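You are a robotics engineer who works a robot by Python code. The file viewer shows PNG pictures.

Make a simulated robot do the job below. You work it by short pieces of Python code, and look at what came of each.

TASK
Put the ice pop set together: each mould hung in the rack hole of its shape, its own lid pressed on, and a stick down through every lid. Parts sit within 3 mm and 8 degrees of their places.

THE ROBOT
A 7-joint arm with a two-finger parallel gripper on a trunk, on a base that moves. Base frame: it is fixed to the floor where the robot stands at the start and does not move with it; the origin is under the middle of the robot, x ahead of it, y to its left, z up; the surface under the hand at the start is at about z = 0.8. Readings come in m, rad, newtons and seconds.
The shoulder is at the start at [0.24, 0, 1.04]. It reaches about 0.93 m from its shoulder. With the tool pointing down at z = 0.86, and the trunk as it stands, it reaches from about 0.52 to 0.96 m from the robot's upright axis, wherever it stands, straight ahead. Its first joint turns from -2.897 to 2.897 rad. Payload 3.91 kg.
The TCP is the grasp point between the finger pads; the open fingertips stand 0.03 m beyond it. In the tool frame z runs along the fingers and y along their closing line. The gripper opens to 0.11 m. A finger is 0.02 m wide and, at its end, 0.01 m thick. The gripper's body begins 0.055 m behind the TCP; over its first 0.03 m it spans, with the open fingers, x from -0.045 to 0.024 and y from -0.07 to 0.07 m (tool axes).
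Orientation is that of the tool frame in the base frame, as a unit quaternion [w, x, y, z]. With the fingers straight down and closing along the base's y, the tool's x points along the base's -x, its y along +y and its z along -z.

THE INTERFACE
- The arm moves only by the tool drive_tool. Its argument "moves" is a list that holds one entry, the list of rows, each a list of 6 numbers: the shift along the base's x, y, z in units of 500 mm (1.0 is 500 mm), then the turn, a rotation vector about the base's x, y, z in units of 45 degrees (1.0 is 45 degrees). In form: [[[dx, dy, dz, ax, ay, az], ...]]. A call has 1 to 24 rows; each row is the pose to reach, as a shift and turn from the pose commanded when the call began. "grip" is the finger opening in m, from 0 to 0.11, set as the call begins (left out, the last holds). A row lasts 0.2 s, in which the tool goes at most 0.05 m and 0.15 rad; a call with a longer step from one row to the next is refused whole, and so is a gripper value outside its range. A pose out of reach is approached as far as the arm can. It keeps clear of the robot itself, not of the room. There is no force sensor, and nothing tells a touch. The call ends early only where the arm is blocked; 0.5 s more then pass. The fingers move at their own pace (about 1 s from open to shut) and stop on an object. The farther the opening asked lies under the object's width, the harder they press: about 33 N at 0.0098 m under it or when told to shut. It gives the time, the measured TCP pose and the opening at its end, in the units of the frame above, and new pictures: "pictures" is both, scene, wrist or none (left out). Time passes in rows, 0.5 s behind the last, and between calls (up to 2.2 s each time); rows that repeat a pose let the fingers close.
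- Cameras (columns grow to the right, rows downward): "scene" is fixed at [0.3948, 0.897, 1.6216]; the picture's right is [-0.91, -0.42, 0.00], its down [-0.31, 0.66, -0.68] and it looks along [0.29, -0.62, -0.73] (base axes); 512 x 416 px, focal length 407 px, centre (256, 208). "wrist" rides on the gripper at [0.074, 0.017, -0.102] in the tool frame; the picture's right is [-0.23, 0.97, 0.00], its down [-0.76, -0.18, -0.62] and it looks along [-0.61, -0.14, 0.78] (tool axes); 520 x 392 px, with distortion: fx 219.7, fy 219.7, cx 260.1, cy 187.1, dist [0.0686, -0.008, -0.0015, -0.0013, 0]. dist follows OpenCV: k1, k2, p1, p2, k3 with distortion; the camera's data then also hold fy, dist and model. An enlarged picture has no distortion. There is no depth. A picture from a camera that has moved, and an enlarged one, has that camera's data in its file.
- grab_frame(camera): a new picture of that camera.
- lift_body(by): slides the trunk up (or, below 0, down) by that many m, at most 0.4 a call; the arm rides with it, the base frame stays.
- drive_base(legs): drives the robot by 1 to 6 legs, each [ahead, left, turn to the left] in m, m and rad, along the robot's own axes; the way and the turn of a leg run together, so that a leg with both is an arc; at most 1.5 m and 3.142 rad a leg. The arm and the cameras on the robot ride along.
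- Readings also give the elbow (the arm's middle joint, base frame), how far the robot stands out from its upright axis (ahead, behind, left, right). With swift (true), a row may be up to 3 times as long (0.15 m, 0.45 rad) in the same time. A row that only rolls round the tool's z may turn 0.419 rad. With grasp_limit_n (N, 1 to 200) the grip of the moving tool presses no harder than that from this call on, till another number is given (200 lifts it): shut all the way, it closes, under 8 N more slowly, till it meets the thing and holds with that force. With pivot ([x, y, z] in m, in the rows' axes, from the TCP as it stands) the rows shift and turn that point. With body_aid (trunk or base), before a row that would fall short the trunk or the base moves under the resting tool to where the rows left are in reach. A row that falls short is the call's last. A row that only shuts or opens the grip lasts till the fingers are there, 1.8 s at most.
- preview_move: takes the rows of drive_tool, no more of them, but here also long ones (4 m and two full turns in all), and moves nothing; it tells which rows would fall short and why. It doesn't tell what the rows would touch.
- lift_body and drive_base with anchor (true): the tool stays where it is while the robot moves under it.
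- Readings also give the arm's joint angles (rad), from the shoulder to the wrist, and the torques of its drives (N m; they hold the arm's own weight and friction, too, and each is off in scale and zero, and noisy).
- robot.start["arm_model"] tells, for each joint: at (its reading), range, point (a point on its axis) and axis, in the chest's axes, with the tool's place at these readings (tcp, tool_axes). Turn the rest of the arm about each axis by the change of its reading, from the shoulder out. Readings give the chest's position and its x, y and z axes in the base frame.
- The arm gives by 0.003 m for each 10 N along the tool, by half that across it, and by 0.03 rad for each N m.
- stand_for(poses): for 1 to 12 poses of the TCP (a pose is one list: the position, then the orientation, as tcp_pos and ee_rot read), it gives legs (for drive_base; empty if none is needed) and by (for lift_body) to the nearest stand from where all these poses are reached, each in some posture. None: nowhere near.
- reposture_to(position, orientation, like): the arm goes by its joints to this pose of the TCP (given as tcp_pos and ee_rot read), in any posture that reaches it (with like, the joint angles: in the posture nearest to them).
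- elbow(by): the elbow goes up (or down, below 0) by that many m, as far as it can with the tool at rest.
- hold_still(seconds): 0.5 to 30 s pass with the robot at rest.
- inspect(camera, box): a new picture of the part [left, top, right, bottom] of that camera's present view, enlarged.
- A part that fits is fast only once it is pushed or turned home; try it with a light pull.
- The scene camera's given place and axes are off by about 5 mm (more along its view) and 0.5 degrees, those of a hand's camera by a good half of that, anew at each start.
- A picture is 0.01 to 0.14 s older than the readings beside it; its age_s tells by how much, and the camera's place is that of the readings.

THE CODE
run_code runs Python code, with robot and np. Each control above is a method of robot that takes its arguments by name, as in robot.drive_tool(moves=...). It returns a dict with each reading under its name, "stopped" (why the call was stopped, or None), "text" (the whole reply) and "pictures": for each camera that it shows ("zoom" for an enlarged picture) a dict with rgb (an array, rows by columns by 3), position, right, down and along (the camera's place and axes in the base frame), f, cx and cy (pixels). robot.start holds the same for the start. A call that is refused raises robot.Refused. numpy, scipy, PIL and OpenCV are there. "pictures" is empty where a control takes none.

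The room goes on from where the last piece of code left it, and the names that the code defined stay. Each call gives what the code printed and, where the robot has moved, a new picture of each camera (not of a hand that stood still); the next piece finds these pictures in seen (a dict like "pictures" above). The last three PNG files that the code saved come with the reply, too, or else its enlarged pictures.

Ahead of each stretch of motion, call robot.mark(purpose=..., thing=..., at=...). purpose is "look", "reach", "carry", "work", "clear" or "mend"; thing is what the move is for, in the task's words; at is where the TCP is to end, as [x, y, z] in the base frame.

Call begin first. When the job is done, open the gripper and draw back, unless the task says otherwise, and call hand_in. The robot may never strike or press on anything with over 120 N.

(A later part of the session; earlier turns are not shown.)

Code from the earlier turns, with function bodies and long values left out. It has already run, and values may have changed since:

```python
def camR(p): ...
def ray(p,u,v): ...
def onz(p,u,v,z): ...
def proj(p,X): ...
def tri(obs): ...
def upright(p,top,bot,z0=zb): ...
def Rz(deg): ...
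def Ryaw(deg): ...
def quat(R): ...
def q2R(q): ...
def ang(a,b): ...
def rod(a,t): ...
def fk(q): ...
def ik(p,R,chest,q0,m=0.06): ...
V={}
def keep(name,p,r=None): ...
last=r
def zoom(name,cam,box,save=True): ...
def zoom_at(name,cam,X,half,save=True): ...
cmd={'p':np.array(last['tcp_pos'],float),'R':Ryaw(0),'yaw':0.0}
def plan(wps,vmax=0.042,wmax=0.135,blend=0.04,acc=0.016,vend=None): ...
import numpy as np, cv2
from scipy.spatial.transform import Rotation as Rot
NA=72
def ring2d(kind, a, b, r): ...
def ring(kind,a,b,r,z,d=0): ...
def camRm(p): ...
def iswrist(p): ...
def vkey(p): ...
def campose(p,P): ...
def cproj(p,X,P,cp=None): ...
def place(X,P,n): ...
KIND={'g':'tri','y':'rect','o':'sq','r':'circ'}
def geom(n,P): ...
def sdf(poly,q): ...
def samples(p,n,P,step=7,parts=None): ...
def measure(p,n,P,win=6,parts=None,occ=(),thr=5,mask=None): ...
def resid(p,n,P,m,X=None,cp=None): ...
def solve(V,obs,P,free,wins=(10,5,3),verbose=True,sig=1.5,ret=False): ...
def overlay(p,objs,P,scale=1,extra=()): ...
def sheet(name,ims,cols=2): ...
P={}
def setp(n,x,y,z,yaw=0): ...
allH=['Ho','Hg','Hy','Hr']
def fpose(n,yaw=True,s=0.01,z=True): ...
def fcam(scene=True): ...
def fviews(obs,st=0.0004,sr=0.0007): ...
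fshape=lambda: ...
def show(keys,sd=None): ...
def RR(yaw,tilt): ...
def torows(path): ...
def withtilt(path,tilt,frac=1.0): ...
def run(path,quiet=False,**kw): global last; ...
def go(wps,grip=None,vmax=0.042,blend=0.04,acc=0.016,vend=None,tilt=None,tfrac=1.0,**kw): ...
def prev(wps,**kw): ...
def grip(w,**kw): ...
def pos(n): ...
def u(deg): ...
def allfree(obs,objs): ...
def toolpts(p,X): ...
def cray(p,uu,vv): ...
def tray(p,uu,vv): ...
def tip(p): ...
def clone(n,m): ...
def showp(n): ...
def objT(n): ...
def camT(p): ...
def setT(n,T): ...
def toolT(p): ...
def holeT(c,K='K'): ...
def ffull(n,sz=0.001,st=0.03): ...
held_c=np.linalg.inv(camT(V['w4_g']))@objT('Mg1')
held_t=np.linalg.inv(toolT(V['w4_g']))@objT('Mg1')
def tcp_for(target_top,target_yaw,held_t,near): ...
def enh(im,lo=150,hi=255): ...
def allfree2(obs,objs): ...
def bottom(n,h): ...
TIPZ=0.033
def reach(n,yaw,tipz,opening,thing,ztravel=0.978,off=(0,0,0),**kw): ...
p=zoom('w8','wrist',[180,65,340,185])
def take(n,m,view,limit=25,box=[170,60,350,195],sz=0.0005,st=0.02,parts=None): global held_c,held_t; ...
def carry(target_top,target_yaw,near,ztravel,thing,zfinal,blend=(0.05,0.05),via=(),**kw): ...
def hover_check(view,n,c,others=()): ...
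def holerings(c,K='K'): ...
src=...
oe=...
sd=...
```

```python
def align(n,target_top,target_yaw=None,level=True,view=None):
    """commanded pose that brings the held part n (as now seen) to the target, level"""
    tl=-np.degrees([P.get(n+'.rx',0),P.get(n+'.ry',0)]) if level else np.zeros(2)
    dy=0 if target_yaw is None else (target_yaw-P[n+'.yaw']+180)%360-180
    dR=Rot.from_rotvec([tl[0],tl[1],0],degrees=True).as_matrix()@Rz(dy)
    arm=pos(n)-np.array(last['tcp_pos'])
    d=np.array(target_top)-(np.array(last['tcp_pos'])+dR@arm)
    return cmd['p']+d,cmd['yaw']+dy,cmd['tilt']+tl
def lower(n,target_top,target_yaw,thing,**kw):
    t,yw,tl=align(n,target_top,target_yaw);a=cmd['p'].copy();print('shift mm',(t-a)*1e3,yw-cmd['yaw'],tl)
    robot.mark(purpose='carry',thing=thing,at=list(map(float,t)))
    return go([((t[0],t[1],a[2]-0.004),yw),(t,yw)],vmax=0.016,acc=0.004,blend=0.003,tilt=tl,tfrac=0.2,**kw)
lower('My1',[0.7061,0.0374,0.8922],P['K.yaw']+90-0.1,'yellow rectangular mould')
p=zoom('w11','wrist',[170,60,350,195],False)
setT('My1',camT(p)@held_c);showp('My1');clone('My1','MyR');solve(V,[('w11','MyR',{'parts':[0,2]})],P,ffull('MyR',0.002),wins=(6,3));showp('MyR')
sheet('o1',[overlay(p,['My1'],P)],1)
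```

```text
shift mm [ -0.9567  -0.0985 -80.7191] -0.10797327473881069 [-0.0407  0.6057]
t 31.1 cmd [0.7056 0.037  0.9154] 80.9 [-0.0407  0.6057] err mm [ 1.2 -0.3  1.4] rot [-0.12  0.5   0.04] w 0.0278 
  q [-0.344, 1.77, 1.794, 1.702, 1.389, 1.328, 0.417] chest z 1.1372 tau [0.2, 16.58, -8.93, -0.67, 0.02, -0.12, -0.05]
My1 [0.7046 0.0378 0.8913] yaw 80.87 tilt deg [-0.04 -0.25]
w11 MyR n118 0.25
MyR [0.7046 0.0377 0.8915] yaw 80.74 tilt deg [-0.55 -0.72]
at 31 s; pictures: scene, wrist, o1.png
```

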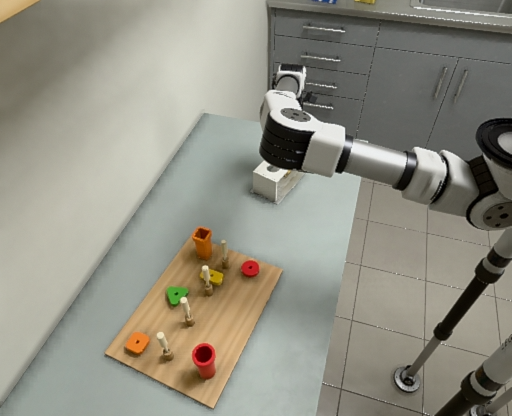

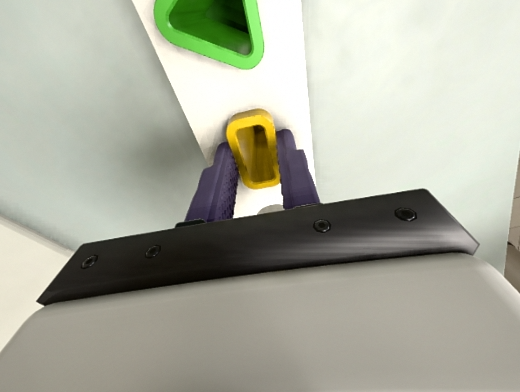

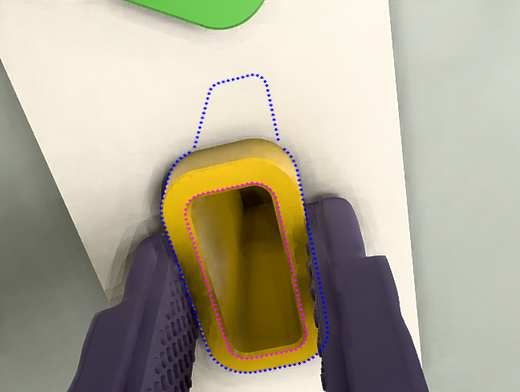

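```python
robot.mark(purpose='clear',thing='yellow rectangular mould',at=list(map(float,cmd['p']+[0,0,0.06])))
grip(0.054,quiet=True,pictures='none')
zoom('w12','wrist',[170,60,350,195],False);zoom('w12_g','wrist',[140,0,280,105],False)
sd=solve(V,[('w12','MyR',{'parts':[0,2]})],P,ffull('MyR',0.002,0.004),wins=(6,3));showp('MyR')
r=reach('Mo',P['Mo.yaw']+90,0.8795,0.054,'orange square mould',tilt=(0,0))
p=zoom('w13','wrist',[170,60,350,195],False)
clone('Mo','Mo1');sd=solve(V,[('w13','Mo1')],P,ffull('Mo1',0.0004,0.002),wins=(10,5,3));showp('Mo');showp('Mo1');print(tip(p))
sheet('o1',[overlay(V['w12'],['MyR'],P),overlay(p,['Mo1'],P)],2)
```

```text
w12 MyR n141 0.19
MyR [0.7051 0.0375 0.8931] yaw 80.65 tilt deg [-0.51 -0.68]
(14, 'every row is in reach')
t 35.1 cmd [0.7729 0.4045 0.9125] 92.2 [0. 0.] err mm [ 0.4 -0.  -1. ] rot [-0.08 -0.08  0.08] w 0.0539 
  q [-1.016, 1.74, 1.789, 1.623, 1.407, 1.346, 0.962] chest z 1.1371 tau [-0.72, 18.52, -9.87, -0.86, 0.05, -0.13, 0.01]
w13 Mo1 n152 0.19
Mo [0.7729 0.4045 0.8881] yaw 2.19 tilt deg [0. 0.]
Mo1 [0.7722 0.4036 0.8882] yaw 1.86 tilt deg [0.06 0.02]
[0.7718 0.4042 0.8777]
at 35 s; pictures: scene, wrist, o1.png
```

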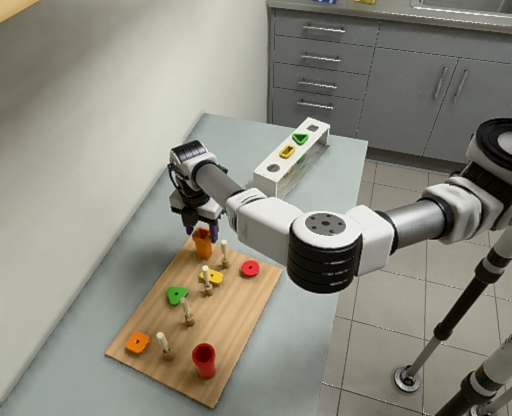

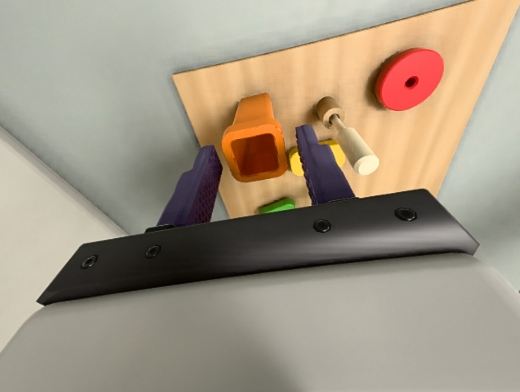

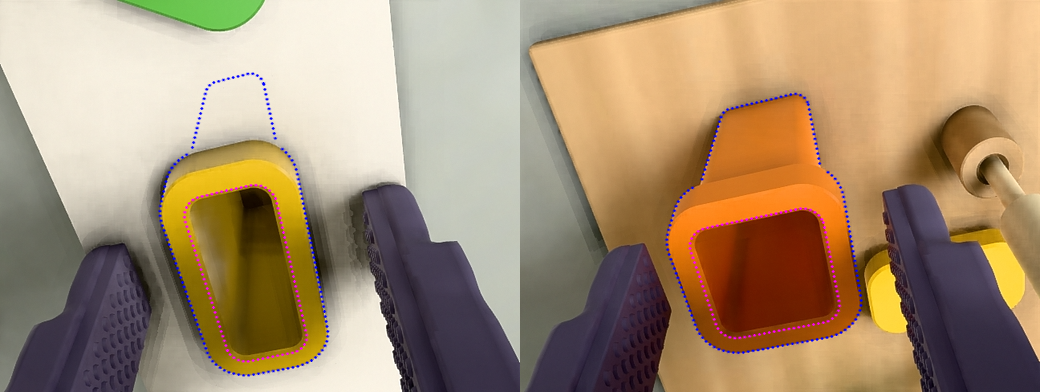

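```python
zoom('w13_s','wrist',[295,85,415,185],False);zoom('w13_l','wrist',[355,35,465,120],False)
take('Mo1','Mo1','w14')
assert 0.034<last['gripper_width']<0.041
carry(holeT('o')[:3,3]+[0,0,P['M_h']+0.011],P['K.yaw'],80,1.03,'orange square mould',0.915)
hover_check('w15','Mo1','o')
zoom('w15_a','wrist',[200,45,310,128],False);zoom('w15_b','wrist',[225,160,325,235],False)
sheet('o1',[overlay(V['w15'],['Mo1','E'],P),overlay(V['w15_a'],['Mo1'],P,extra=holerings('o')),V['w15_a']['rgb']],3)
print('bottom',bottom('Mo1',P['M_h']),'hole',holeT('o')[:3,3])
```

```text
t 36.4 cmd [0.7729 0.4045 0.9125] 92.2 [0. 0.] err mm [ 0.1 -0.2 -0.9] rot [-0.08 -0.08  0.08] w 0.038 
  q [-1.016, 1.74, 1.789, 1.623, 1.408, 1.346, 0.96] chest z 1.1371 tau [-0.35, 17.93, -9.82, -1.41, -0.05, -0.05, 0.01]
w14 Mo1 n142 0.13
Mo1 [0.7713 0.4035 0.8883] yaw 2.22 tilt deg [ 0.16 -0.14]
tip [0.7716 0.404  0.8777]
in tool [0.0007 0.0017 0.0233]
(18, 'every row is in reach')
t 40.5 cmd [ 0.6831 -0.1103  0.9974] 80.9 [0. 0.] err mm [ 1.6 -1.  -1.3] rot [-0.24  0.1   0.23] w 0.0376 
  q [0.019, 1.819, 1.702, 1.408, 1.304, 1.482, 0.326] chest z 1.1386 tau [-0.76, 19.47, -9.93, -1.58, -0.01, -0.15, -0.01]
Mo1 [ 0.684  -0.1098  0.9718] yaw -9.03 tilt deg [ 0.05 -0.18]
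w15 Mo1 n139 0.18
Mo1 [ 0.684  -0.1099  0.9718] yaw -8.91 tilt deg [ 0.11 -0.19]
bottom [ 0.6842 -0.1097  0.8879] hole [ 0.6813 -0.1107  0.8791]
at 41 s; pictures: scene, wrist, o1.png
```

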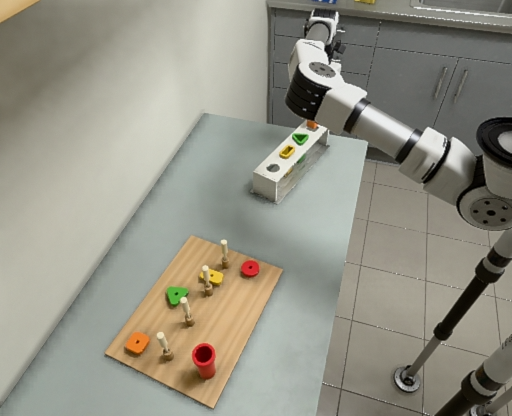

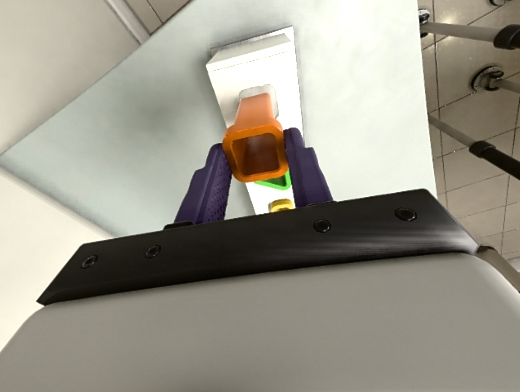

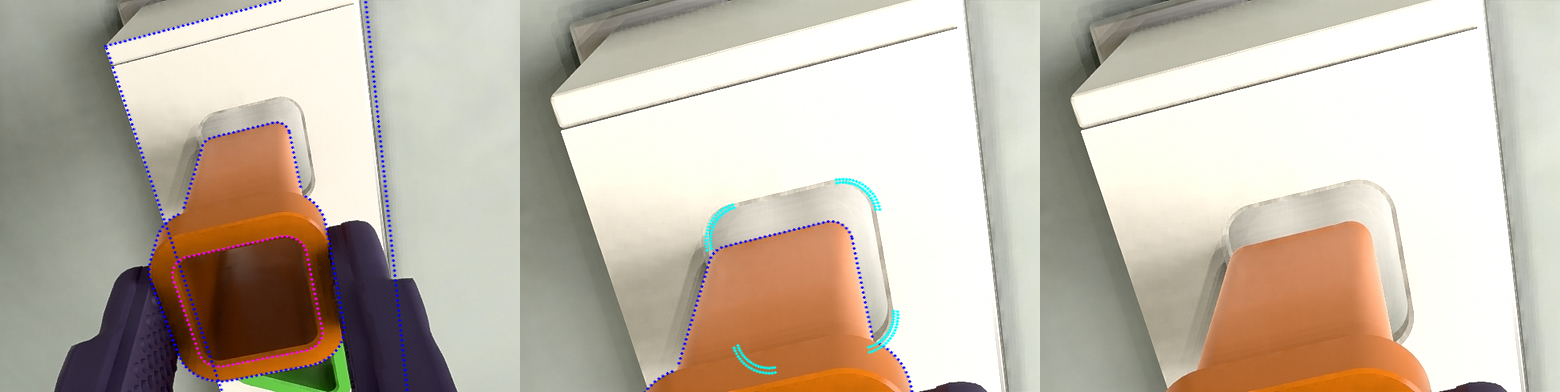

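```python
src=src.replace("Hs=[ring(k,g('a'),g('b'),g('r'),0)]","cc=P.get('K'+n[2:]+'.c',0.);Hs=[ring(k,g('a'),g('b'),g('r'),cc,cc)]")
open('fitlib.py','w').write(src);exec(src)
def fithole(view,c,K,occ):
    clone('K',K);P[K+'.c']=0.0008
    solve(V,[(view,'H'+c+K[1:],{'occ':occ,'thr':2.5,'frac':0.3})],P,{K+'.x':(None,0.002),K+'.y':(None,0.002)},wins=(7,4,3))
    print('hole',holeT(c,K)[:3,3]);return holeT(c,K)[:3,3]
h=fithole('w15_a','o','K15',['Mo1'])
sheet('o1',[overlay(V['w15_a'],['Ho15'],P)],1)
assert np.linalg.norm(h-holeT('o')[:3,3])<0.0016
lower('Mo1',[h[0],h[1],0.8920],P['K.yaw'],'orange square mould')
p=zoom('w16','wrist',[170,60,350,195],False)
setT('Mo1',camT(p)@held_c);showp('Mo1');clone('Mo1','MoR');solve(V,[('w16','MoR',{'parts':[0,2]})],P,ffull('MoR',0.002),wins=(6,3));showp('MoR')
sheet('o2',[overlay(p,['Mo1'],P)],1)
```

```text
w15_a Ho15 n52 0.14
hole [ 0.6821 -0.111   0.8791]
shift mm [ -1.8393  -1.0571 -79.8453] -0.2867697534508693 [-0.1079  0.1858]
t 42.6 cmd [ 0.6813 -0.1113  0.9176] 80.6 [-0.1079  0.1858] err mm [ 0.1 -0.3 -1.1] rot [-0.16  0.01  0.03] w 0.0376 
  q [0.031, 1.716, 1.787, 1.428, 1.393, 1.377, 0.309] chest z 1.1386 tau [-0.39, 20.25, -9.65, -1.16, 0.05, -0.12, 0.02]
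Mo1 [ 0.6806 -0.1108  0.8934] yaw -9.47 tilt deg [ 0.04 -0.22]
w16 MoR n100 0.12
MoR [ 0.6806 -0.1107  0.8933] yaw -9.43 tilt deg [ 0.16 -0.19]
at 43 s; pictures: scene, wrist, o1.png, o2.png
```

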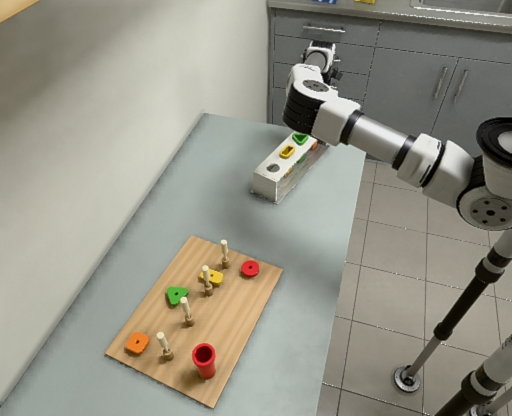

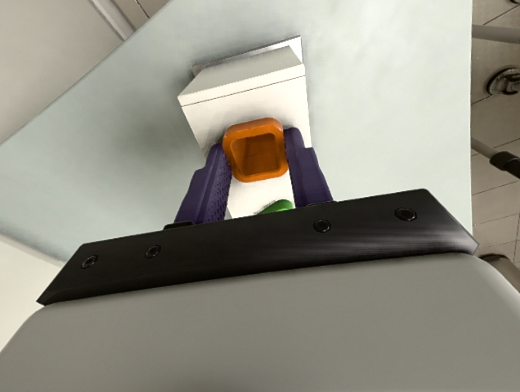

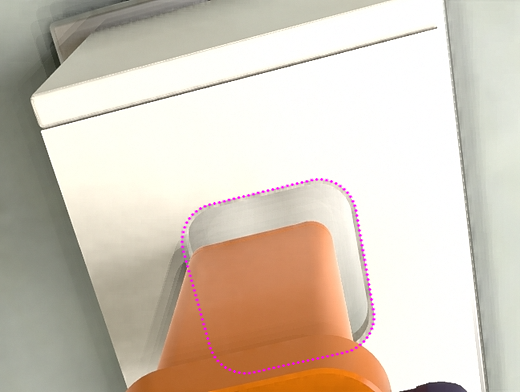

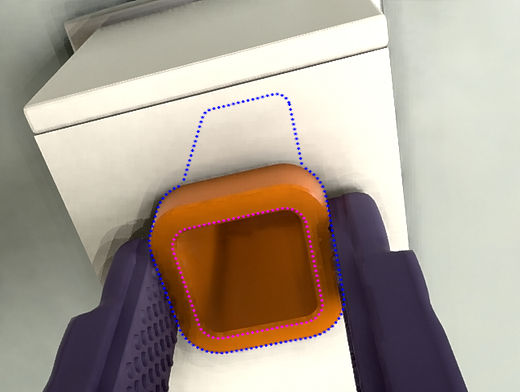

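```python
robot.mark(purpose='clear',thing='orange square mould',at=list(map(float,cmd['p']+[0,0,0.06])))
grip(0.064,quiet=True,pictures='none')
zoom('w17','wrist',[170,60,350,195],False)
sd=solve(V,[('w17','MoR',{'parts':[0,2]})],P,ffull('MoR',0.002,0.004),wins=(6,3));showp('MoR')
r=reach('Mr',80.7,0.8795,0.064,'red round mould',tilt=(0,0))
p=zoom('w18','wrist',[170,60,350,195],False)
clone('Mr','Mr1');sd=solve(V,[('w18','Mr1')],P,ffull('Mr1',0.0004,0.002),wins=(10,5,3));showp('Mr');showp('Mr1');print(tip(p))
sheet('o1',[overlay(V['w17'],['MoR'],P),overlay(p,['Mr1'],P)],2)
```

```text
w17 MoR n129 0.15
MoR [ 0.6807 -0.1107  0.8928] yaw -9.50 tilt deg [ 0.16 -0.18]
(23, 'every row is in reach')
t 48.6 cmd [0.6226 0.6549 0.9125] 80.7 [0. 0.] err mm [ 0.9 -0.3 -0.5] rot [-0.24  0.1  -0.11] w 0.0637 
  q [-1.593, 1.679, 1.73, 1.665, 1.471, 1.403, 1.681] chest z 1.1386 tau [-0.55, 17.76, -9.97, -0.28, 0.07, -0.09, -0.04]
w18 Mr1 n135 0.13
Mr [0.6226 0.6549 0.8883] yaw 0.00 tilt deg [0. 0.]
Mr1 [0.6215 0.6541 0.8882] yaw 0.00 tilt deg [ 0.06 -0.01]
[0.6224 0.6542 0.877 ]
at 49 s; pictures: scene, wrist, o1.png
```

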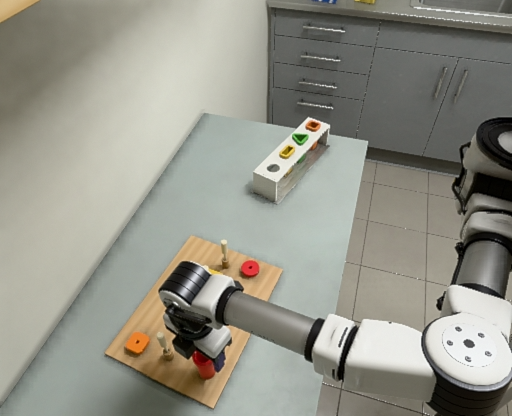

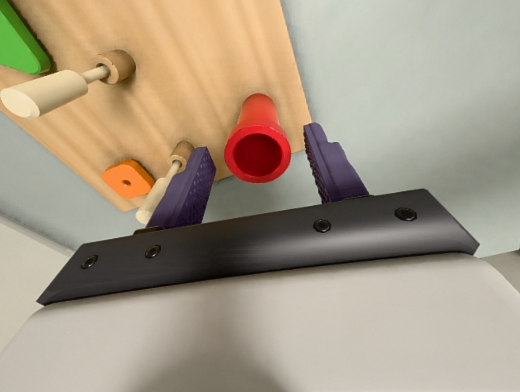

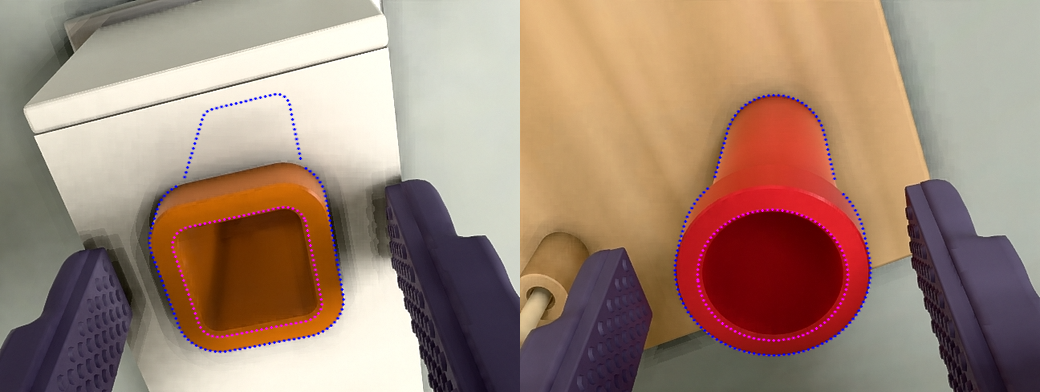

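```python
zoom('w18_lo','wrist',[90,140,190,215],False);zoom('w18_sc','wrist',[0,30,140,135],False);zoom('s18_r','scene',[250,110,336,180],False)
take('Mr1','Mr1','w19')
assert 0.038<last['gripper_width']<0.045
carry(holeT('r')[:3,3]+[-0.0005,0,P['M_h']+0.011],None,80.7,1.02,'red round mould',0.915)
hover_check('w20','Mr1','r')
zoom('w20_a','wrist',[200,45,310,128],False)
h=fithole('w20_a','r','K20',['Mr1'])
sheet('o1',[overlay(V['w20'],['Mr1','E'],P),overlay(V['w20_a'],['Mr1','Hr20'],P),V['w18_lo']['rgb'],V['s18_r']['rgb']],2)
print('bottom',bottom('Mr1',P['M_h']),'hole',holeT('r')[:3,3])
```

```text
t 50.0 cmd [0.6226 0.6549 0.9125] 80.7 [0. 0.] err mm [ 1.5 -0.3 -2.5] rot [-0.24  0.1  -0.11] w 0.0422 
  q [-1.593, 1.679, 1.728, 1.667, 1.471, 1.405, 1.679] chest z 1.1386 tau [-0.18, 17.83, -10.19, -0.8, -0.05, -0.11, 0.01]
w19 Mr1 n110 0.10
Mr1 [0.6241 0.6557 0.8876] yaw 0.00 tilt deg [0.15 0.08]
tip [0.6243 0.656  0.8767]
in tool [-0.0011  0.0002  0.0224]
(18, 'every row is in reach')
t 54.0 cmd [0.7168 0.1101 0.9965] 80.7 [0. 0.] err mm [-0.7  0.4 -1.2] rot [-0.09 -0.07 -0.03] w 0.0422 
  q [-0.548, 1.85, 1.642, 1.77, 1.309, 1.449, 0.538] chest z 1.1371 tau [-0.07, 16.41, -9.75, -2.33, 0.06, -0.17, -0.01]
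Mr1 [0.7169 0.1102 0.972 ] yaw 0.10 tilt deg [0.44 0.07]
w20 Mr1 n127 0.12
Mr1 [0.7169 0.1103 0.9719] yaw 0.10 tilt deg [0.45 0.07]
w20_a Hr20 n50 0.18
hole [0.7174 0.1106 0.8791]
bottom [0.7168 0.1109 0.8879] hole [0.7173 0.1113 0.8791]
at 54 s; pictures: scene, wrist, o1.png
```

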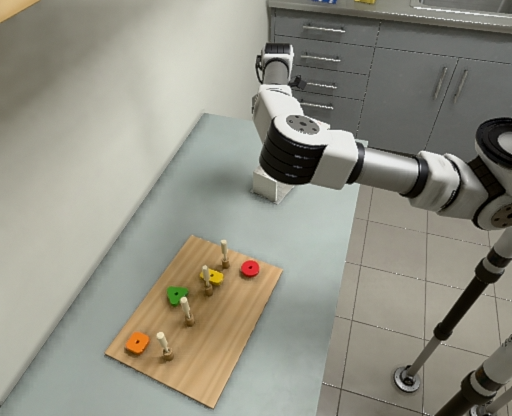

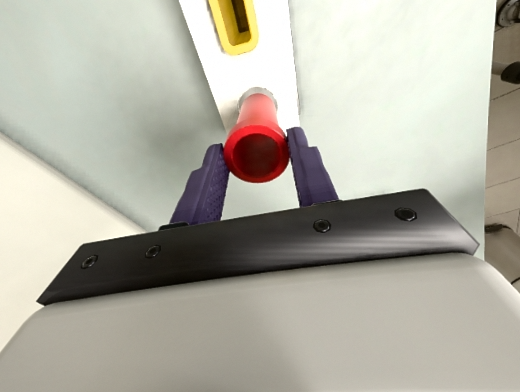

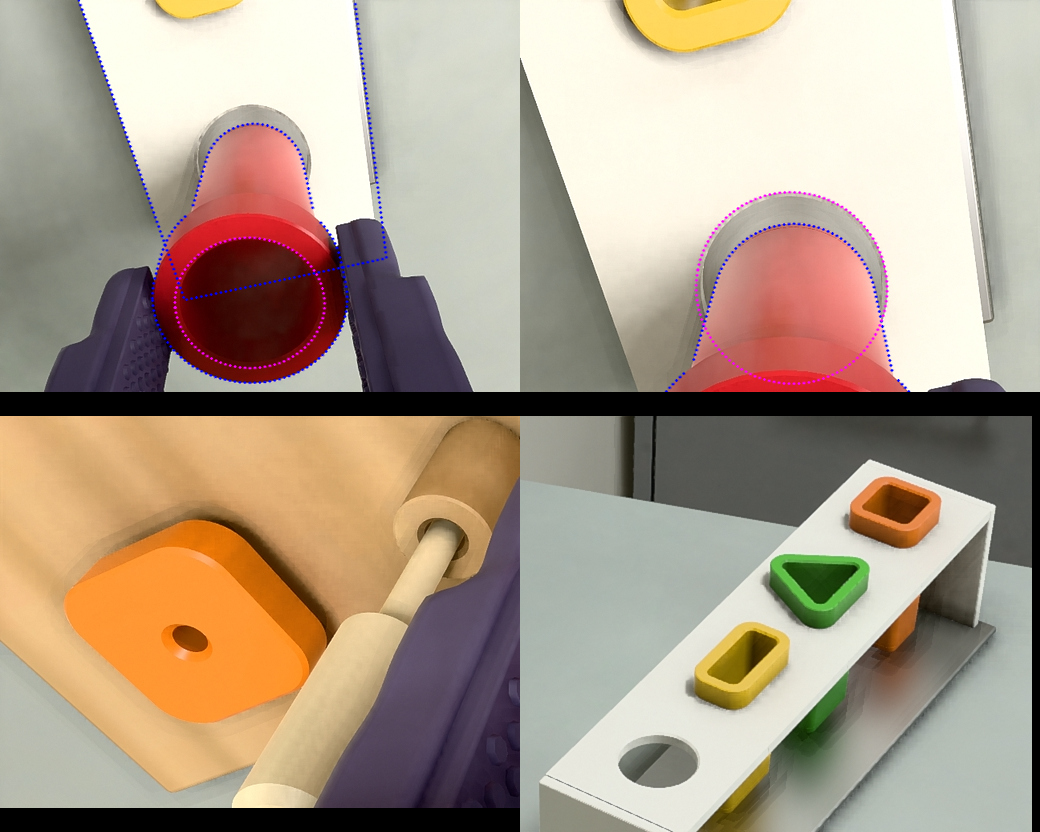

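```python
lower('Mr1',[h[0],h[1],0.8915],None,'red round mould')
p=zoom('w21','wrist',[170,60,350,195],False)
setT('Mr1',camT(p)@held_c);showp('Mr1');clone('Mr1','MrR');solve(V,[('w21','MrR',{'parts':[0,2]})],P,ffull('MrR',0.002),wins=(6,3));showp('MrR')
def ttri(obs):
    A=np.zeros((3,3));b=np.zeros(3);R=[]
    for v,uu,vv in obs:
        o,d=tray(V[v],uu,vv);M=np.eye(3)-np.outer(d,d);A+=M;b+=M@o;R.append((o,M))
    X=np.linalg.solve(A,b); return X,[round(float(np.linalg.norm(M@(X-o))),4) for o,M in R]
for v,uv in[('s2_grip',(137,160)),('s4',(106,118))]:
    o,d=tray(V[v],*uv);print(v,o,d,o+d*(-0.045-o[0])/d[0])
print('block',ttri([('s2_grip',137,160),('s4',106,118)]))
print('rail',ttri([('s2_grip',190,241),('s4',188,234)]),ttri([('s2_grip',301,238),('s4',339,217)]))
q=V['w1']
for uv in[(78,241),(461,209),(38,300),(480,248)]:
    o,d=ray(q,*uv);o=o-q['tcp'];o=q['R'].T@o;d=q['R'].T@d;print(uv,o+d*(0.024-o[0])/d[0])
def box(x0,x1,y0,y1,z0,z1):
    t=np.linspace(0,1,12);E=[]
    for x in(x0,x1):
        for y in(y0,y1):E+=[[x,y,z0+(z1-z0)*s] for s in t]
        for z in(z0,z1):E+=[[x,y0+(y1-y0)*s,z] for s in t]
    for y in(y0,y1):
        for z in(z0,z1):E+=[[x0+(x1-x0)*s,y,z] for s in t]
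    return np.array(E)
sheet('o1',[overlay(V[v],[],P,extra=[toolpts(V[v],box(-0.024,0.024,-0.05,0.05,-0.052,-0.065))]) for v in('s2_grip','s4')]+[overlay(p,['Mr1'],P)],3)
```

```text
shift mm [  0.4697   0.5378 -80.3583] 0.0 [-0.4494 -0.0747]
t 56.0 cmd [0.7172 0.1107 0.9161] 80.7 [-0.4494 -0.0747] err mm [1.4 0.1 0.8] rot [-0.59 -0.2  -0.19] w 0.0422 
  q [-0.532, 1.749, 1.763, 1.785, 1.435, 1.339, 0.515] chest z 1.1371 tau [0.0, 16.72, -10.07, -1.29, -0.02, -0.17, 0.01]
Mr1 [0.718  0.1112 0.8933] yaw -0.01 tilt deg [-0.09 -0.18]
w21 MrR n79 0.12
MrR [0.718  0.1114 0.893 ] yaw -0.01 tilt deg [-0.11 -0.17]
s2_grip [ 0.0083  0.4871 -0.5927] [-0.0733 -0.6597  0.748 ] [-0.045   0.0076 -0.0491]
s4 [-0.0007  0.4269 -0.7114] [-0.0584 -0.532   0.8447] [-0.045   0.0233 -0.0704]
block (array([-0.0451,  0.0148, -0.0571]), [0.0009, 0.0009])
rail (array([-0.0226,  0.0558, -0.0528]), [0.0007, 0.0007]) (array([ 0.023 ,  0.0559, -0.0526]), [0.0003, 0.0003])
(78, 241) [ 0.024  -0.0629 -0.0487]
(461, 209) [ 0.024   0.056  -0.0599]
(38, 300) [ 0.024  -0.0596 -0.0695]
(480, 248) [ 0.024   0.0524 -0.0709]
at 56 s; pictures: scene, wrist, o1.png
```

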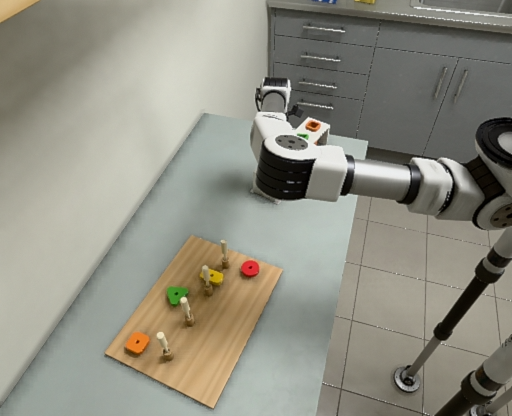

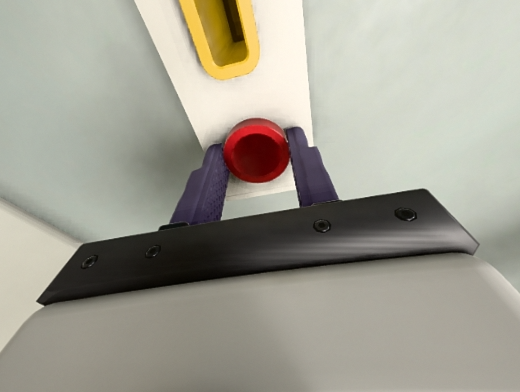

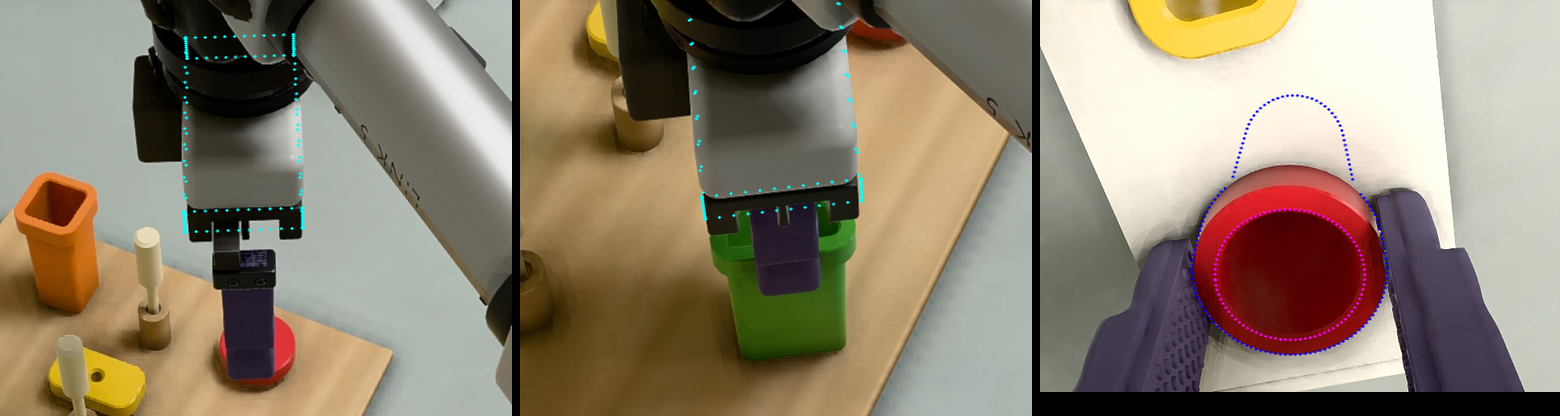

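```python
robot.mark(purpose='clear',thing='red round mould',at=list(map(float,cmd['p']+[0,0,0.05])))
grip(0.064,quiet=True,pictures='none')
zoom('w22','wrist',[170,60,350,195],False);zoom('w22_y','wrist',[160,0,290,98],False)
sd=solve(V,[('w22','MrR',{'parts':[0,2]})],P,ffull('MrR',0.002,0.004),wins=(6,3));showp('MrR')
r=reach('Lr',50,0.8138,0.064,'red round lid',ztravel=0.965,tilt=(0,0))
p=zoom('w23','wrist',[170,60,350,195],False)
clone('Lr','Lr1');sd=solve(V,[('w23','Lr1')],P,ffull('Lr1',0.001,0.002),wins=(10,5,3));showp('Lr');showp('Lr1');print(tip(p))
zoom_at('s23','scene',np.array(last['tcp_pos'])+[0,0,0.04],55,False);zoom('s23_r','scene',[250,110,336,180],False)
sheet('o1',[overlay(p,['Lr1'],P),V['s23']['rgb'],V['s23_r']['rgb']],3)
```

```text
w22 MrR n101 0.18
MrR [0.718  0.1132 0.8933] yaw -0.01 tilt deg [-0.11 -0.14]
(13, 'every row is in reach')
t 60.1 cmd [0.6488 0.4015 0.8468] 50.0 [0. 0.] err mm [ 0.4  0.6 -0.3] rot [-0.26  0.01  0.31] w 0.0639 
  q [-1.279, 1.646, 1.855, 2.046, 1.632, 1.279, 1.501] chest z 1.1371 tau [-0.61, 15.54, -10.07, 0.81, -0.12, 0.02, -0.01]
w23 Lr1 n103 0.14
Lr [0.6488 0.4015 0.8218] yaw 0.00 tilt deg [0. 0.]
Lr1 [0.6511 0.4013 0.8214] yaw 0.00 tilt deg [0. 0.]
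[0.6511 0.4018 0.8121]
at 60 s; pictures: scene, wrist, o1.png
```

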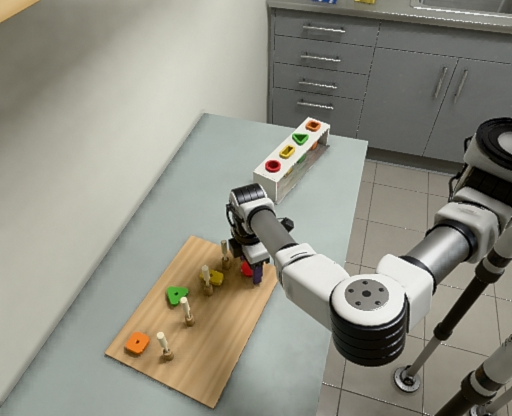

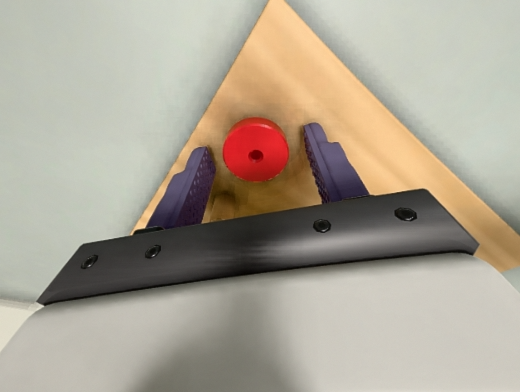

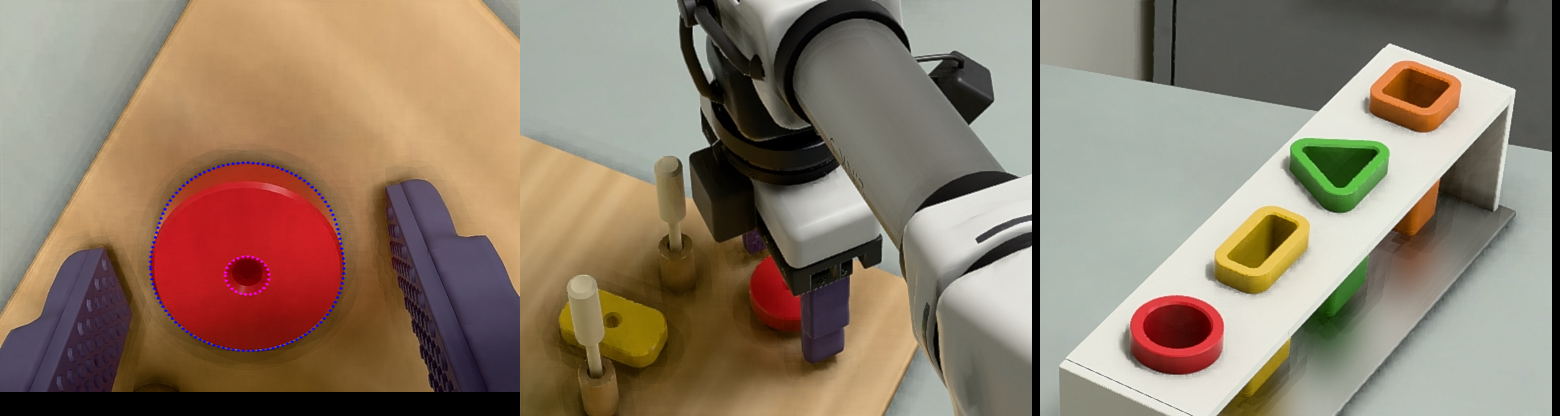

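```python
for c in 'ogyr':
    n='M'+c+'S';H=holeT(c);H[2,3]=0.892;setT(n,H)
    solve(V,[('s23_r',n,{'parts':[0,2]})],P,{**fpose(n),n+'.z':(0.892,0.0003)},wins=(6,3),verbose=False);showp(n);print('   off hole mm',(pos(n)-holeT(c)[:3,3])*1e3)
take('Lr1','Lr1','w24',limit=35,sz=0.001)
assert 0.038<last['gripper_width']<0.045
carry(pos('MrS')*[1,1,0]+[0,0,0.892+0.035],None,50,0.975,'red round lid',0.927,blend=(0.05,0.03))
def lid_check(view,n,m):
    global held_c
    p=zoom(view,'wrist',[185,60,335,173],False);zoom(view+'_f','wrist',[190,85,330,190],False)
    setT(n,camT(p)@held_c);showp(n)
    solve(V,[(view+'_f',n,{'parts':None})],P,ffull(n,0.0003,0.005),wins=(4,3));showp(n)
    mh=m[:2]+'H';clone(m,mh);P[mh+'.rx']=P[mh+'.ry']=0.
    fr=fpose(mh,s=0.003);fr[mh+'.z']=(0.892,0.0005)
    if mh+'.yaw' in fr: fr[mh+'.yaw']=(None,0.7)
    sd=solve(V,[(view,mh,{'parts':[0,2],'occ':[n]})],P,fr,wins=(10,6,3));showp(m);showp(mh)
    sheet('o1',[V[view]['rgb'],overlay(V[view],[n,mh],P),overlay(V[view+'_f'],[n],P)],3)
    return mh
lid_check('w25','Lr1','MrS')
```

```text
MoS [ 0.6807 -0.1113  0.892 ] yaw -9.08 tilt deg [0. 0.]
   off hole mm [-0.6198 -0.6412 12.8488]
MgS [ 0.694  -0.0364  0.892 ] yaw -9.07 tilt deg [0. 0.]
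   off hole mm [ 0.658   0.2787 12.8363]
MyS [0.7054 0.0374 0.892 ] yaw 81.11 tilt deg [0. 0.]
   off hole mm [ 0.1513  0.1462 12.8475]
MrS [0.7178 0.1119 0.892 ] yaw -8.85 tilt deg [0. 0.]
   off hole mm [ 0.5138  0.6304 12.8536]
t 61.5 cmd [0.6488 0.4015 0.8468] 50.0 [0. 0.] err mm [ 0.4  0.6 -0.1] rot [-0.15  0.06  0.16] w 0.0412 
  q [-1.278, 1.648, 1.855, 2.046, 1.632, 1.281, 1.501] chest z 1.1371 tau [-0.53, 14.42, -9.66, 0.86, 0.02, -0.02, -0.01]
w24 Lr1 n87 0.10
Lr1 [0.6505 0.4015 0.8215] yaw 0.00 tilt deg [0.11 0.19]
tip [0.651  0.4018 0.8123]
in tool [-0.0005 -0.0014  0.0252]
(13, 'every row is in reach')
t 64.6 cmd [0.7164 0.1124 0.9522] 50.0 [0. 0.] err mm [-0.2 -0.2 -1.6] rot [-0.15  0.06  0.16] w 0.0412 
  q [-0.548, 1.784, 1.691, 1.789, 1.386, 1.408, 1.052] chest z 1.1359 tau [-0.56, 16.81, -10.22, -1.49, -0.15, 0.06, 0.07]
Lr1 [0.7168 0.113  0.9277] yaw -0.01 tilt deg [0.15 0.23]
w25_f Lr1 n102 0.23
Lr1 [0.7169 0.113  0.9274] yaw -0.01 tilt deg [0.03 0.45]
w25 MrH n40 0.26
MrS [0.7178 0.1119 0.892 ] yaw -8.85 tilt deg [0. 0.]
MrH [0.7192 0.1125 0.8922] yaw -8.83 tilt deg [0. 0.]
at 65 s; pictures: scene, wrist, o1.png
```

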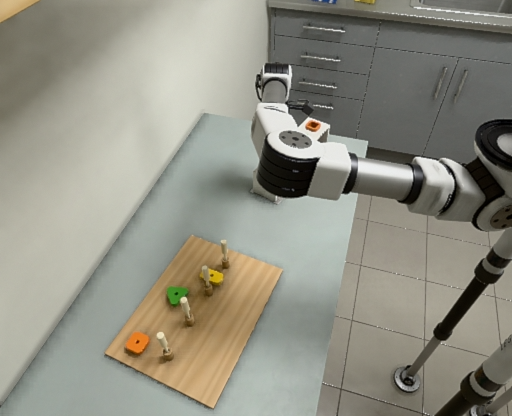

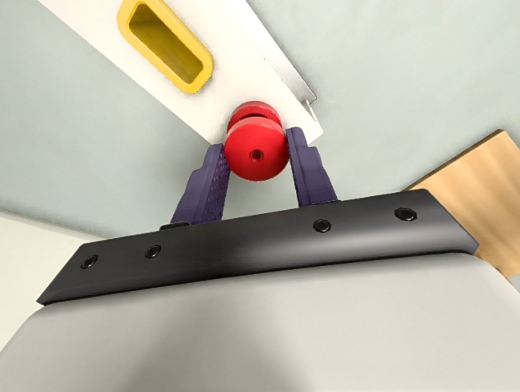

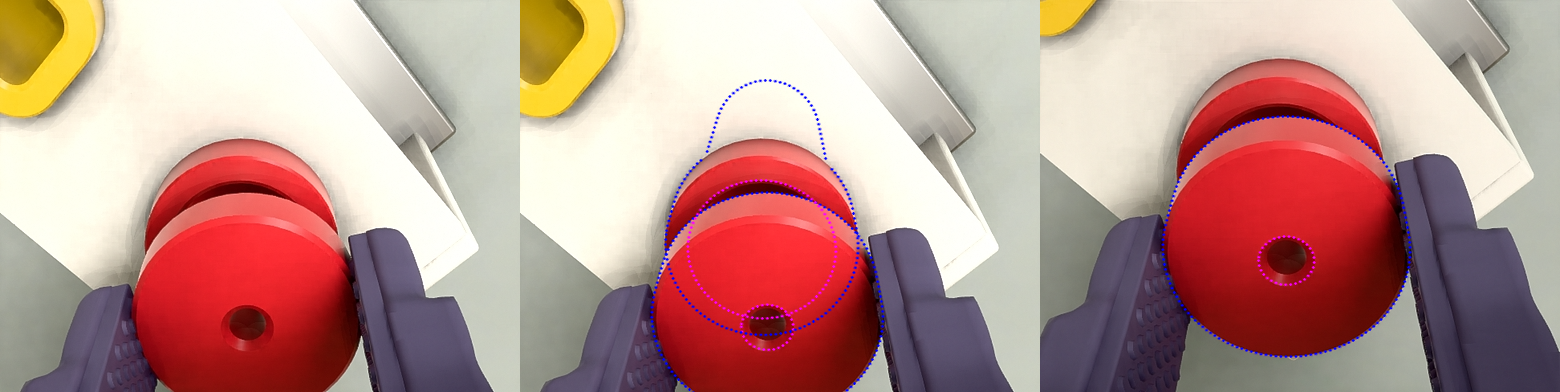

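```python
ct=np.array([V[v]['R'].T@(V[v]['position']-V[v]['tcp']) for v in V if iswrist(V[v])]);ct=np.unique(ct.round(5),axis=0);CT=ct.mean(0);print(CT,ct.std(0))
def fuse(p):
    """free air only: blend the noisy camera reading with the commanded pose and the TCP reading"""
    a=cmd['p']+[0.0003,0,-0.0007]+p['R']@CT;b=p['tcp']+p['R']@CT;c=np.array(p['position'])
    d=camRm(p).T@(0.5*a+0.25*b+0.25*c-c)
    for i in range(3):P[vkey(p)+'#%d'%i]=float(d[i])
    return (0.5*a+0.25*b+0.25*c-c)*1e3
print(fuse(V['w25']))
mh=lid_check('w25','Lr1','MrS')
def jac(q):
    q=np.array(q);p0,R0_,_=fk(q);J=np.zeros((6,7))
    for i in range(7):
        d=q.copy();d[i]+=1e-5;p1,R1,_=fk(d);J[:3,i]=(p1-p0)/1e-5;J[3:,i]=Rot.from_matrix(R1@R0_.T).as_rotvec()/1e-5
    return J
def force(r,r0):
    J=jac(r['joint angles'])[:3];dt=np.array(r['joint torques'])-np.array(r0['joint torques']);w=np.array([1/.4,1/.5,1/.4,1/.4,1/.1,1/.1,1/.1])
    return -np.linalg.lstsq(J.T*w[:,None],dt*w,rcond=None)[0]
def press(n,mh,thing,over=0.005,tyaw=None):
    global rh
    rh=last
    t,yw,tl=align(n,pos(mh)+[0,0,0.012],tyaw);a=cmd['p'].copy();print('shift mm',(t-a)*1e3,yw-cmd['yaw'],tl)
    robot.mark(purpose='work',thing=thing,at=list(map(float,t)))
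    path=withtilt(plan([((t[0],t[1],a[2]-0.005),yw),(t+[0,0,0.007],yw)],vmax=0.006,acc=0.003,blend=0.003,vend=0.003),tl,0.6)
    for z in np.linspace(0.007,-over,int(round((0.007+over)/0.0024))+1)[1:]: path.append((t+[0,0,z],yw,np.array(tl)))
    r=run(path);print('force on tool',force(r,rh));return t
seat=press('Lr1',mh,'red round lid')
def after(view,n):
    p=zoom(view,'wrist',[190,85,330,190],False)
    setT(n,camT(p)@held_c);showp(n);m=n[:2]+'P';clone(n,m);solve(V,[(view,m)],P,ffull(m,0.003,0.02),wins=(8,4,3));showp(m);return p
p=after('w26','Lr1');zoom('w26_y','wrist',[90,0,230,105],False)
sheet('o1',[p['rgb'],overlay(p,['Lr1'],P)],2)
```

```text
[ 0.074   0.0168 -0.1019] [0.0007 0.0008 0.0009]
[-0.4105 -0.2084 -0.8442]
Lr1 [0.7164 0.1128 0.9269] yaw -0.01 tilt deg [0.15 0.23]
w25_f Lr1 n102 0.22
Lr1 [0.7165 0.1128 0.9266] yaw -0.01 tilt deg [0.03 0.45]
w25 MrH n40 0.17
MrS [0.7178 0.1119 0.892 ] yaw -8.85 tilt deg [0. 0.]
MrH [0.7186 0.1122 0.8921] yaw -8.84 tilt deg [0. 0.]
shift mm [  1.8918  -0.612  -22.54  ] 0.0 [-0.0291 -0.4461]
t 66.6 cmd [0.7183 0.1118 0.9246] 50.0 [-0.0291 -0.4461] err mm [0.7 1.4 2. ] rot [ 0.09 -0.46  0.16] w 0.0412 
  q [-0.538, 1.754, 1.73, 1.785, 1.429, 1.377, 1.045] chest z 1.1361 tau [0.14, 14.33, -7.68, -1.09, -0.01, -0.27, 0.1]
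force on tool [-1.1179  1.443   7.8508]
Lr1 [0.7192 0.1143 0.9025] yaw 0.02 tilt deg [ 0.31 -0.24]
w26 LrP n98 0.41
LrP [0.7183 0.1136 0.9034] yaw 0.02 tilt deg [ 0.55 -0.17]
at 67 s; pictures: scene, wrist, o1.png
```

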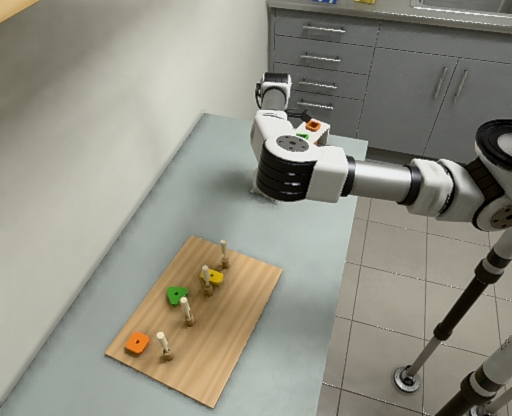

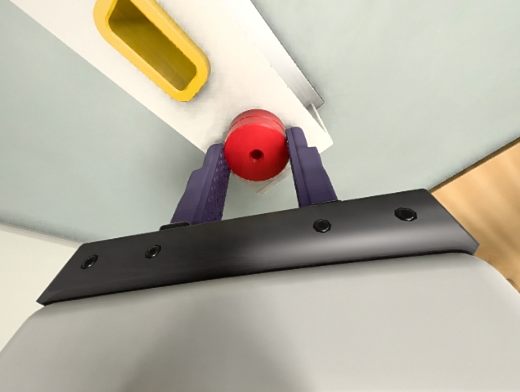

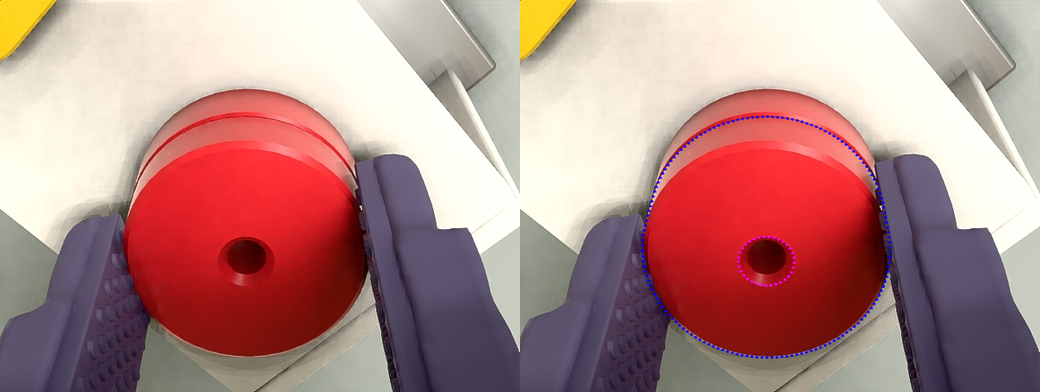

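```python
def gap(view,n,mh):
    m=mh[:2]+'Q';clone(n[:2]+'P',m);P[m+'.z']-=0.012;P[m+'.yaw']=P.get(mh+'.yaw',0)
    solve(V,[(view,m,{'parts':[0],'occ':[n[:2]+'P']})],P,{m+'.z':(None,0.003)},wins=(5,3));print('lid top above rim top mm',(P[n[:2]+'P.z']-P[m+'.z'])*1e3)
gap('w26','Lr1',mh)
robot.mark(purpose='work',thing='red round lid',at=list(map(float,seat)))
r=run([(seat+[0,0,z],cmd['yaw'],cmd['tilt']) for z in(-0.0075,-0.0095)],pictures='none');print(force(r,rh))
after('w27','Lr1');gap('w27','Lr1',mh)
r=run([(seat+[0,0,z],cmd['yaw'],cmd['tilt']) for z in(-0.005,0,0.003)]);print(force(r,rh))
after('w28','Lr1');gap('w28','Lr1',mh)
sheet('o1',[V[v]['rgb'] for v in('w26','w27','w28')],3)
```

```text
w26 MrQ n16 0.18
lid top above rim top mm 10.414309864197335
t 67.2 cmd [0.7183 0.1118 0.9201] 50.0 [-0.0291 -0.4461] err mm [0.3 1.  6.5] rot [ 0.04 -0.36  0.16] w 0.0412 
  q [-0.538, 1.752, 1.73, 1.784, 1.429, 1.377, 1.047] chest z 1.135 tau [0.27, 10.93, -3.67, -0.16, 0.3, -0.54, -0.05]
[-2.6753  2.3002 19.2858]
Lr1 [0.7186 0.1139 0.9026] yaw 0.01 tilt deg [ 0.22 -0.17]
w27 LrP n93 0.20
LrP [0.7184 0.1137 0.9028] yaw 0.01 tilt deg [-0.22  0.67]
w27 MrQ n16 0.11
lid top above rim top mm 9.798198362145794
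t 68.1 cmd [0.7183 0.1118 0.9326] 50.0 [-0.0291 -0.4461] err mm [-0.3  1.1 -3. ] rot [ 0.19 -0.42  0.31] w 0.0412 
  q [-0.538, 1.761, 1.723, 1.787, 1.422, 1.384, 1.044] chest z 1.1356 tau [-0.49, 16.95, -10.16, -1.29, -0.05, 0.01, 0.06]
[-0.3797  0.1379  0.2201]
Lr1 [0.7168 0.1127 0.9069] yaw -0.00 tilt deg [ 0.42 -0.11]
w28 LrP n95 0.24
LrP [0.7165 0.1125 0.9072] yaw -0.00 tilt deg [0.03 0.62]
w28 MrQ n16 0.31
lid top above rim top mm 9.56957850274609
at 68 s; pictures: scene, wrist, o1.png
```

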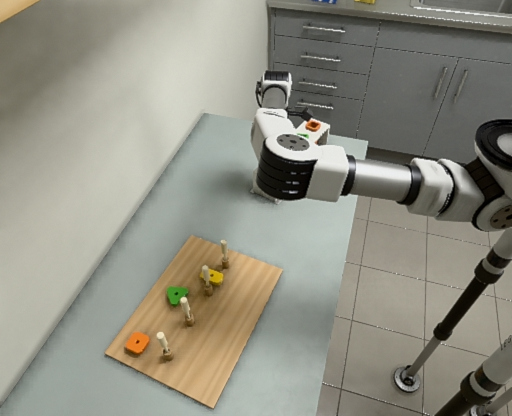

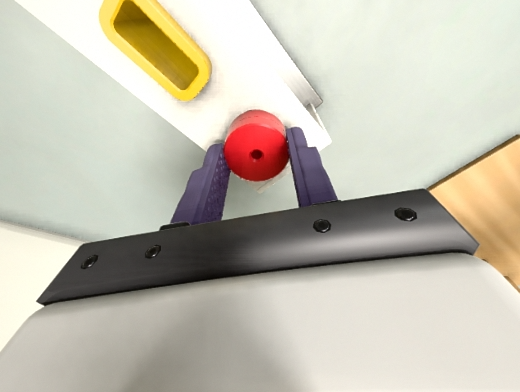

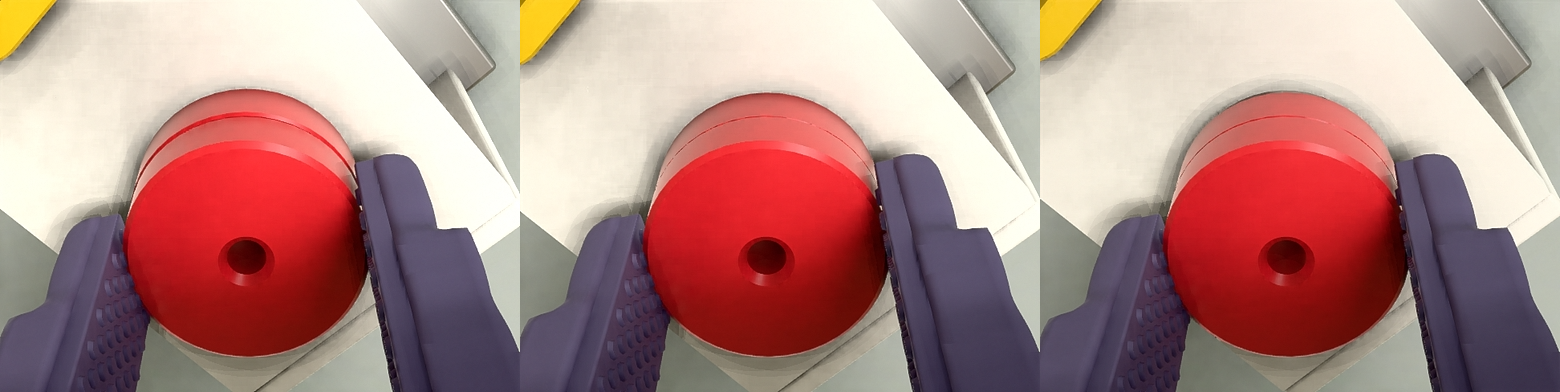

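```python
robot.mark(purpose='clear',thing='red round lid',at=list(map(float,seat+[0,0,0.04])))
run([(seat+[0,0,z],cmd['yaw'],cmd['tilt']) for z in(0.0005,-0.0012)],quiet=True,pictures='none')
grip(0.064,quiet=True,pictures='none')
p=zoom('w29','wrist',[190,85,330,190],False);fuse(p)
solve(V,[('w29','LrP')],P,ffull('LrP',0.003,0.003),wins=(8,4,3));showp('LrP')
r=reach('Lg',P['Lg.yaw']+90,0.8145,0.064,'green triangular lid',ztravel=0.97,off=0.0044*u(P['Lg.yaw']),tilt=(0,0))
p=zoom('w30','wrist',[170,60,350,195],False);fuse(p)
clone('Lg','Lg1');sd=solve(V,[('w30','Lg1')],P,ffull('Lg1',0.001,0.002),wins=(10,5,3));showp('Lg');showp('Lg1');print(tip(p))
zoom_at('s30','scene',np.array(last['tcp_pos'])+[0,0,0.04],55,False);zoom('s30_r','scene',[250,125,320,195],False)
sheet('o1',[V['w29']['rgb'],overlay(p,['Lg1'],P),V['s30']['rgb'],V['s30_r']['rgb']],2)
```

```text
w29 LrP n124 0.26
LrP [0.7184 0.1123 0.9027] yaw -0.00 tilt deg [0.01 0.64]
(16, 'every row is in reach')
t 73.2 cmd [0.7742 0.5361 0.8475] 78.5 [0. 0.] err mm [ 1.7  0.9 -1.1] rot [-0.02 -0.16  0.01] w 0.0642 
  q [-1.121, 1.604, 1.833, 1.388, 1.489, 1.321, 1.518] chest z 1.1357 tau [-0.4, 20.0, -9.56, -0.24, 0.0, -0.11, -0.03]
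w30 Lg1 n116 0.13
Lg [0.7698 0.537  0.8216] yaw -11.46 tilt deg [0. 0.]
Lg1 [0.7693 0.5367 0.8214] yaw -11.51 tilt deg [-0.    0.01]
[0.7741 0.5375 0.8125]
at 73 s; pictures: scene, wrist, o1.png
```

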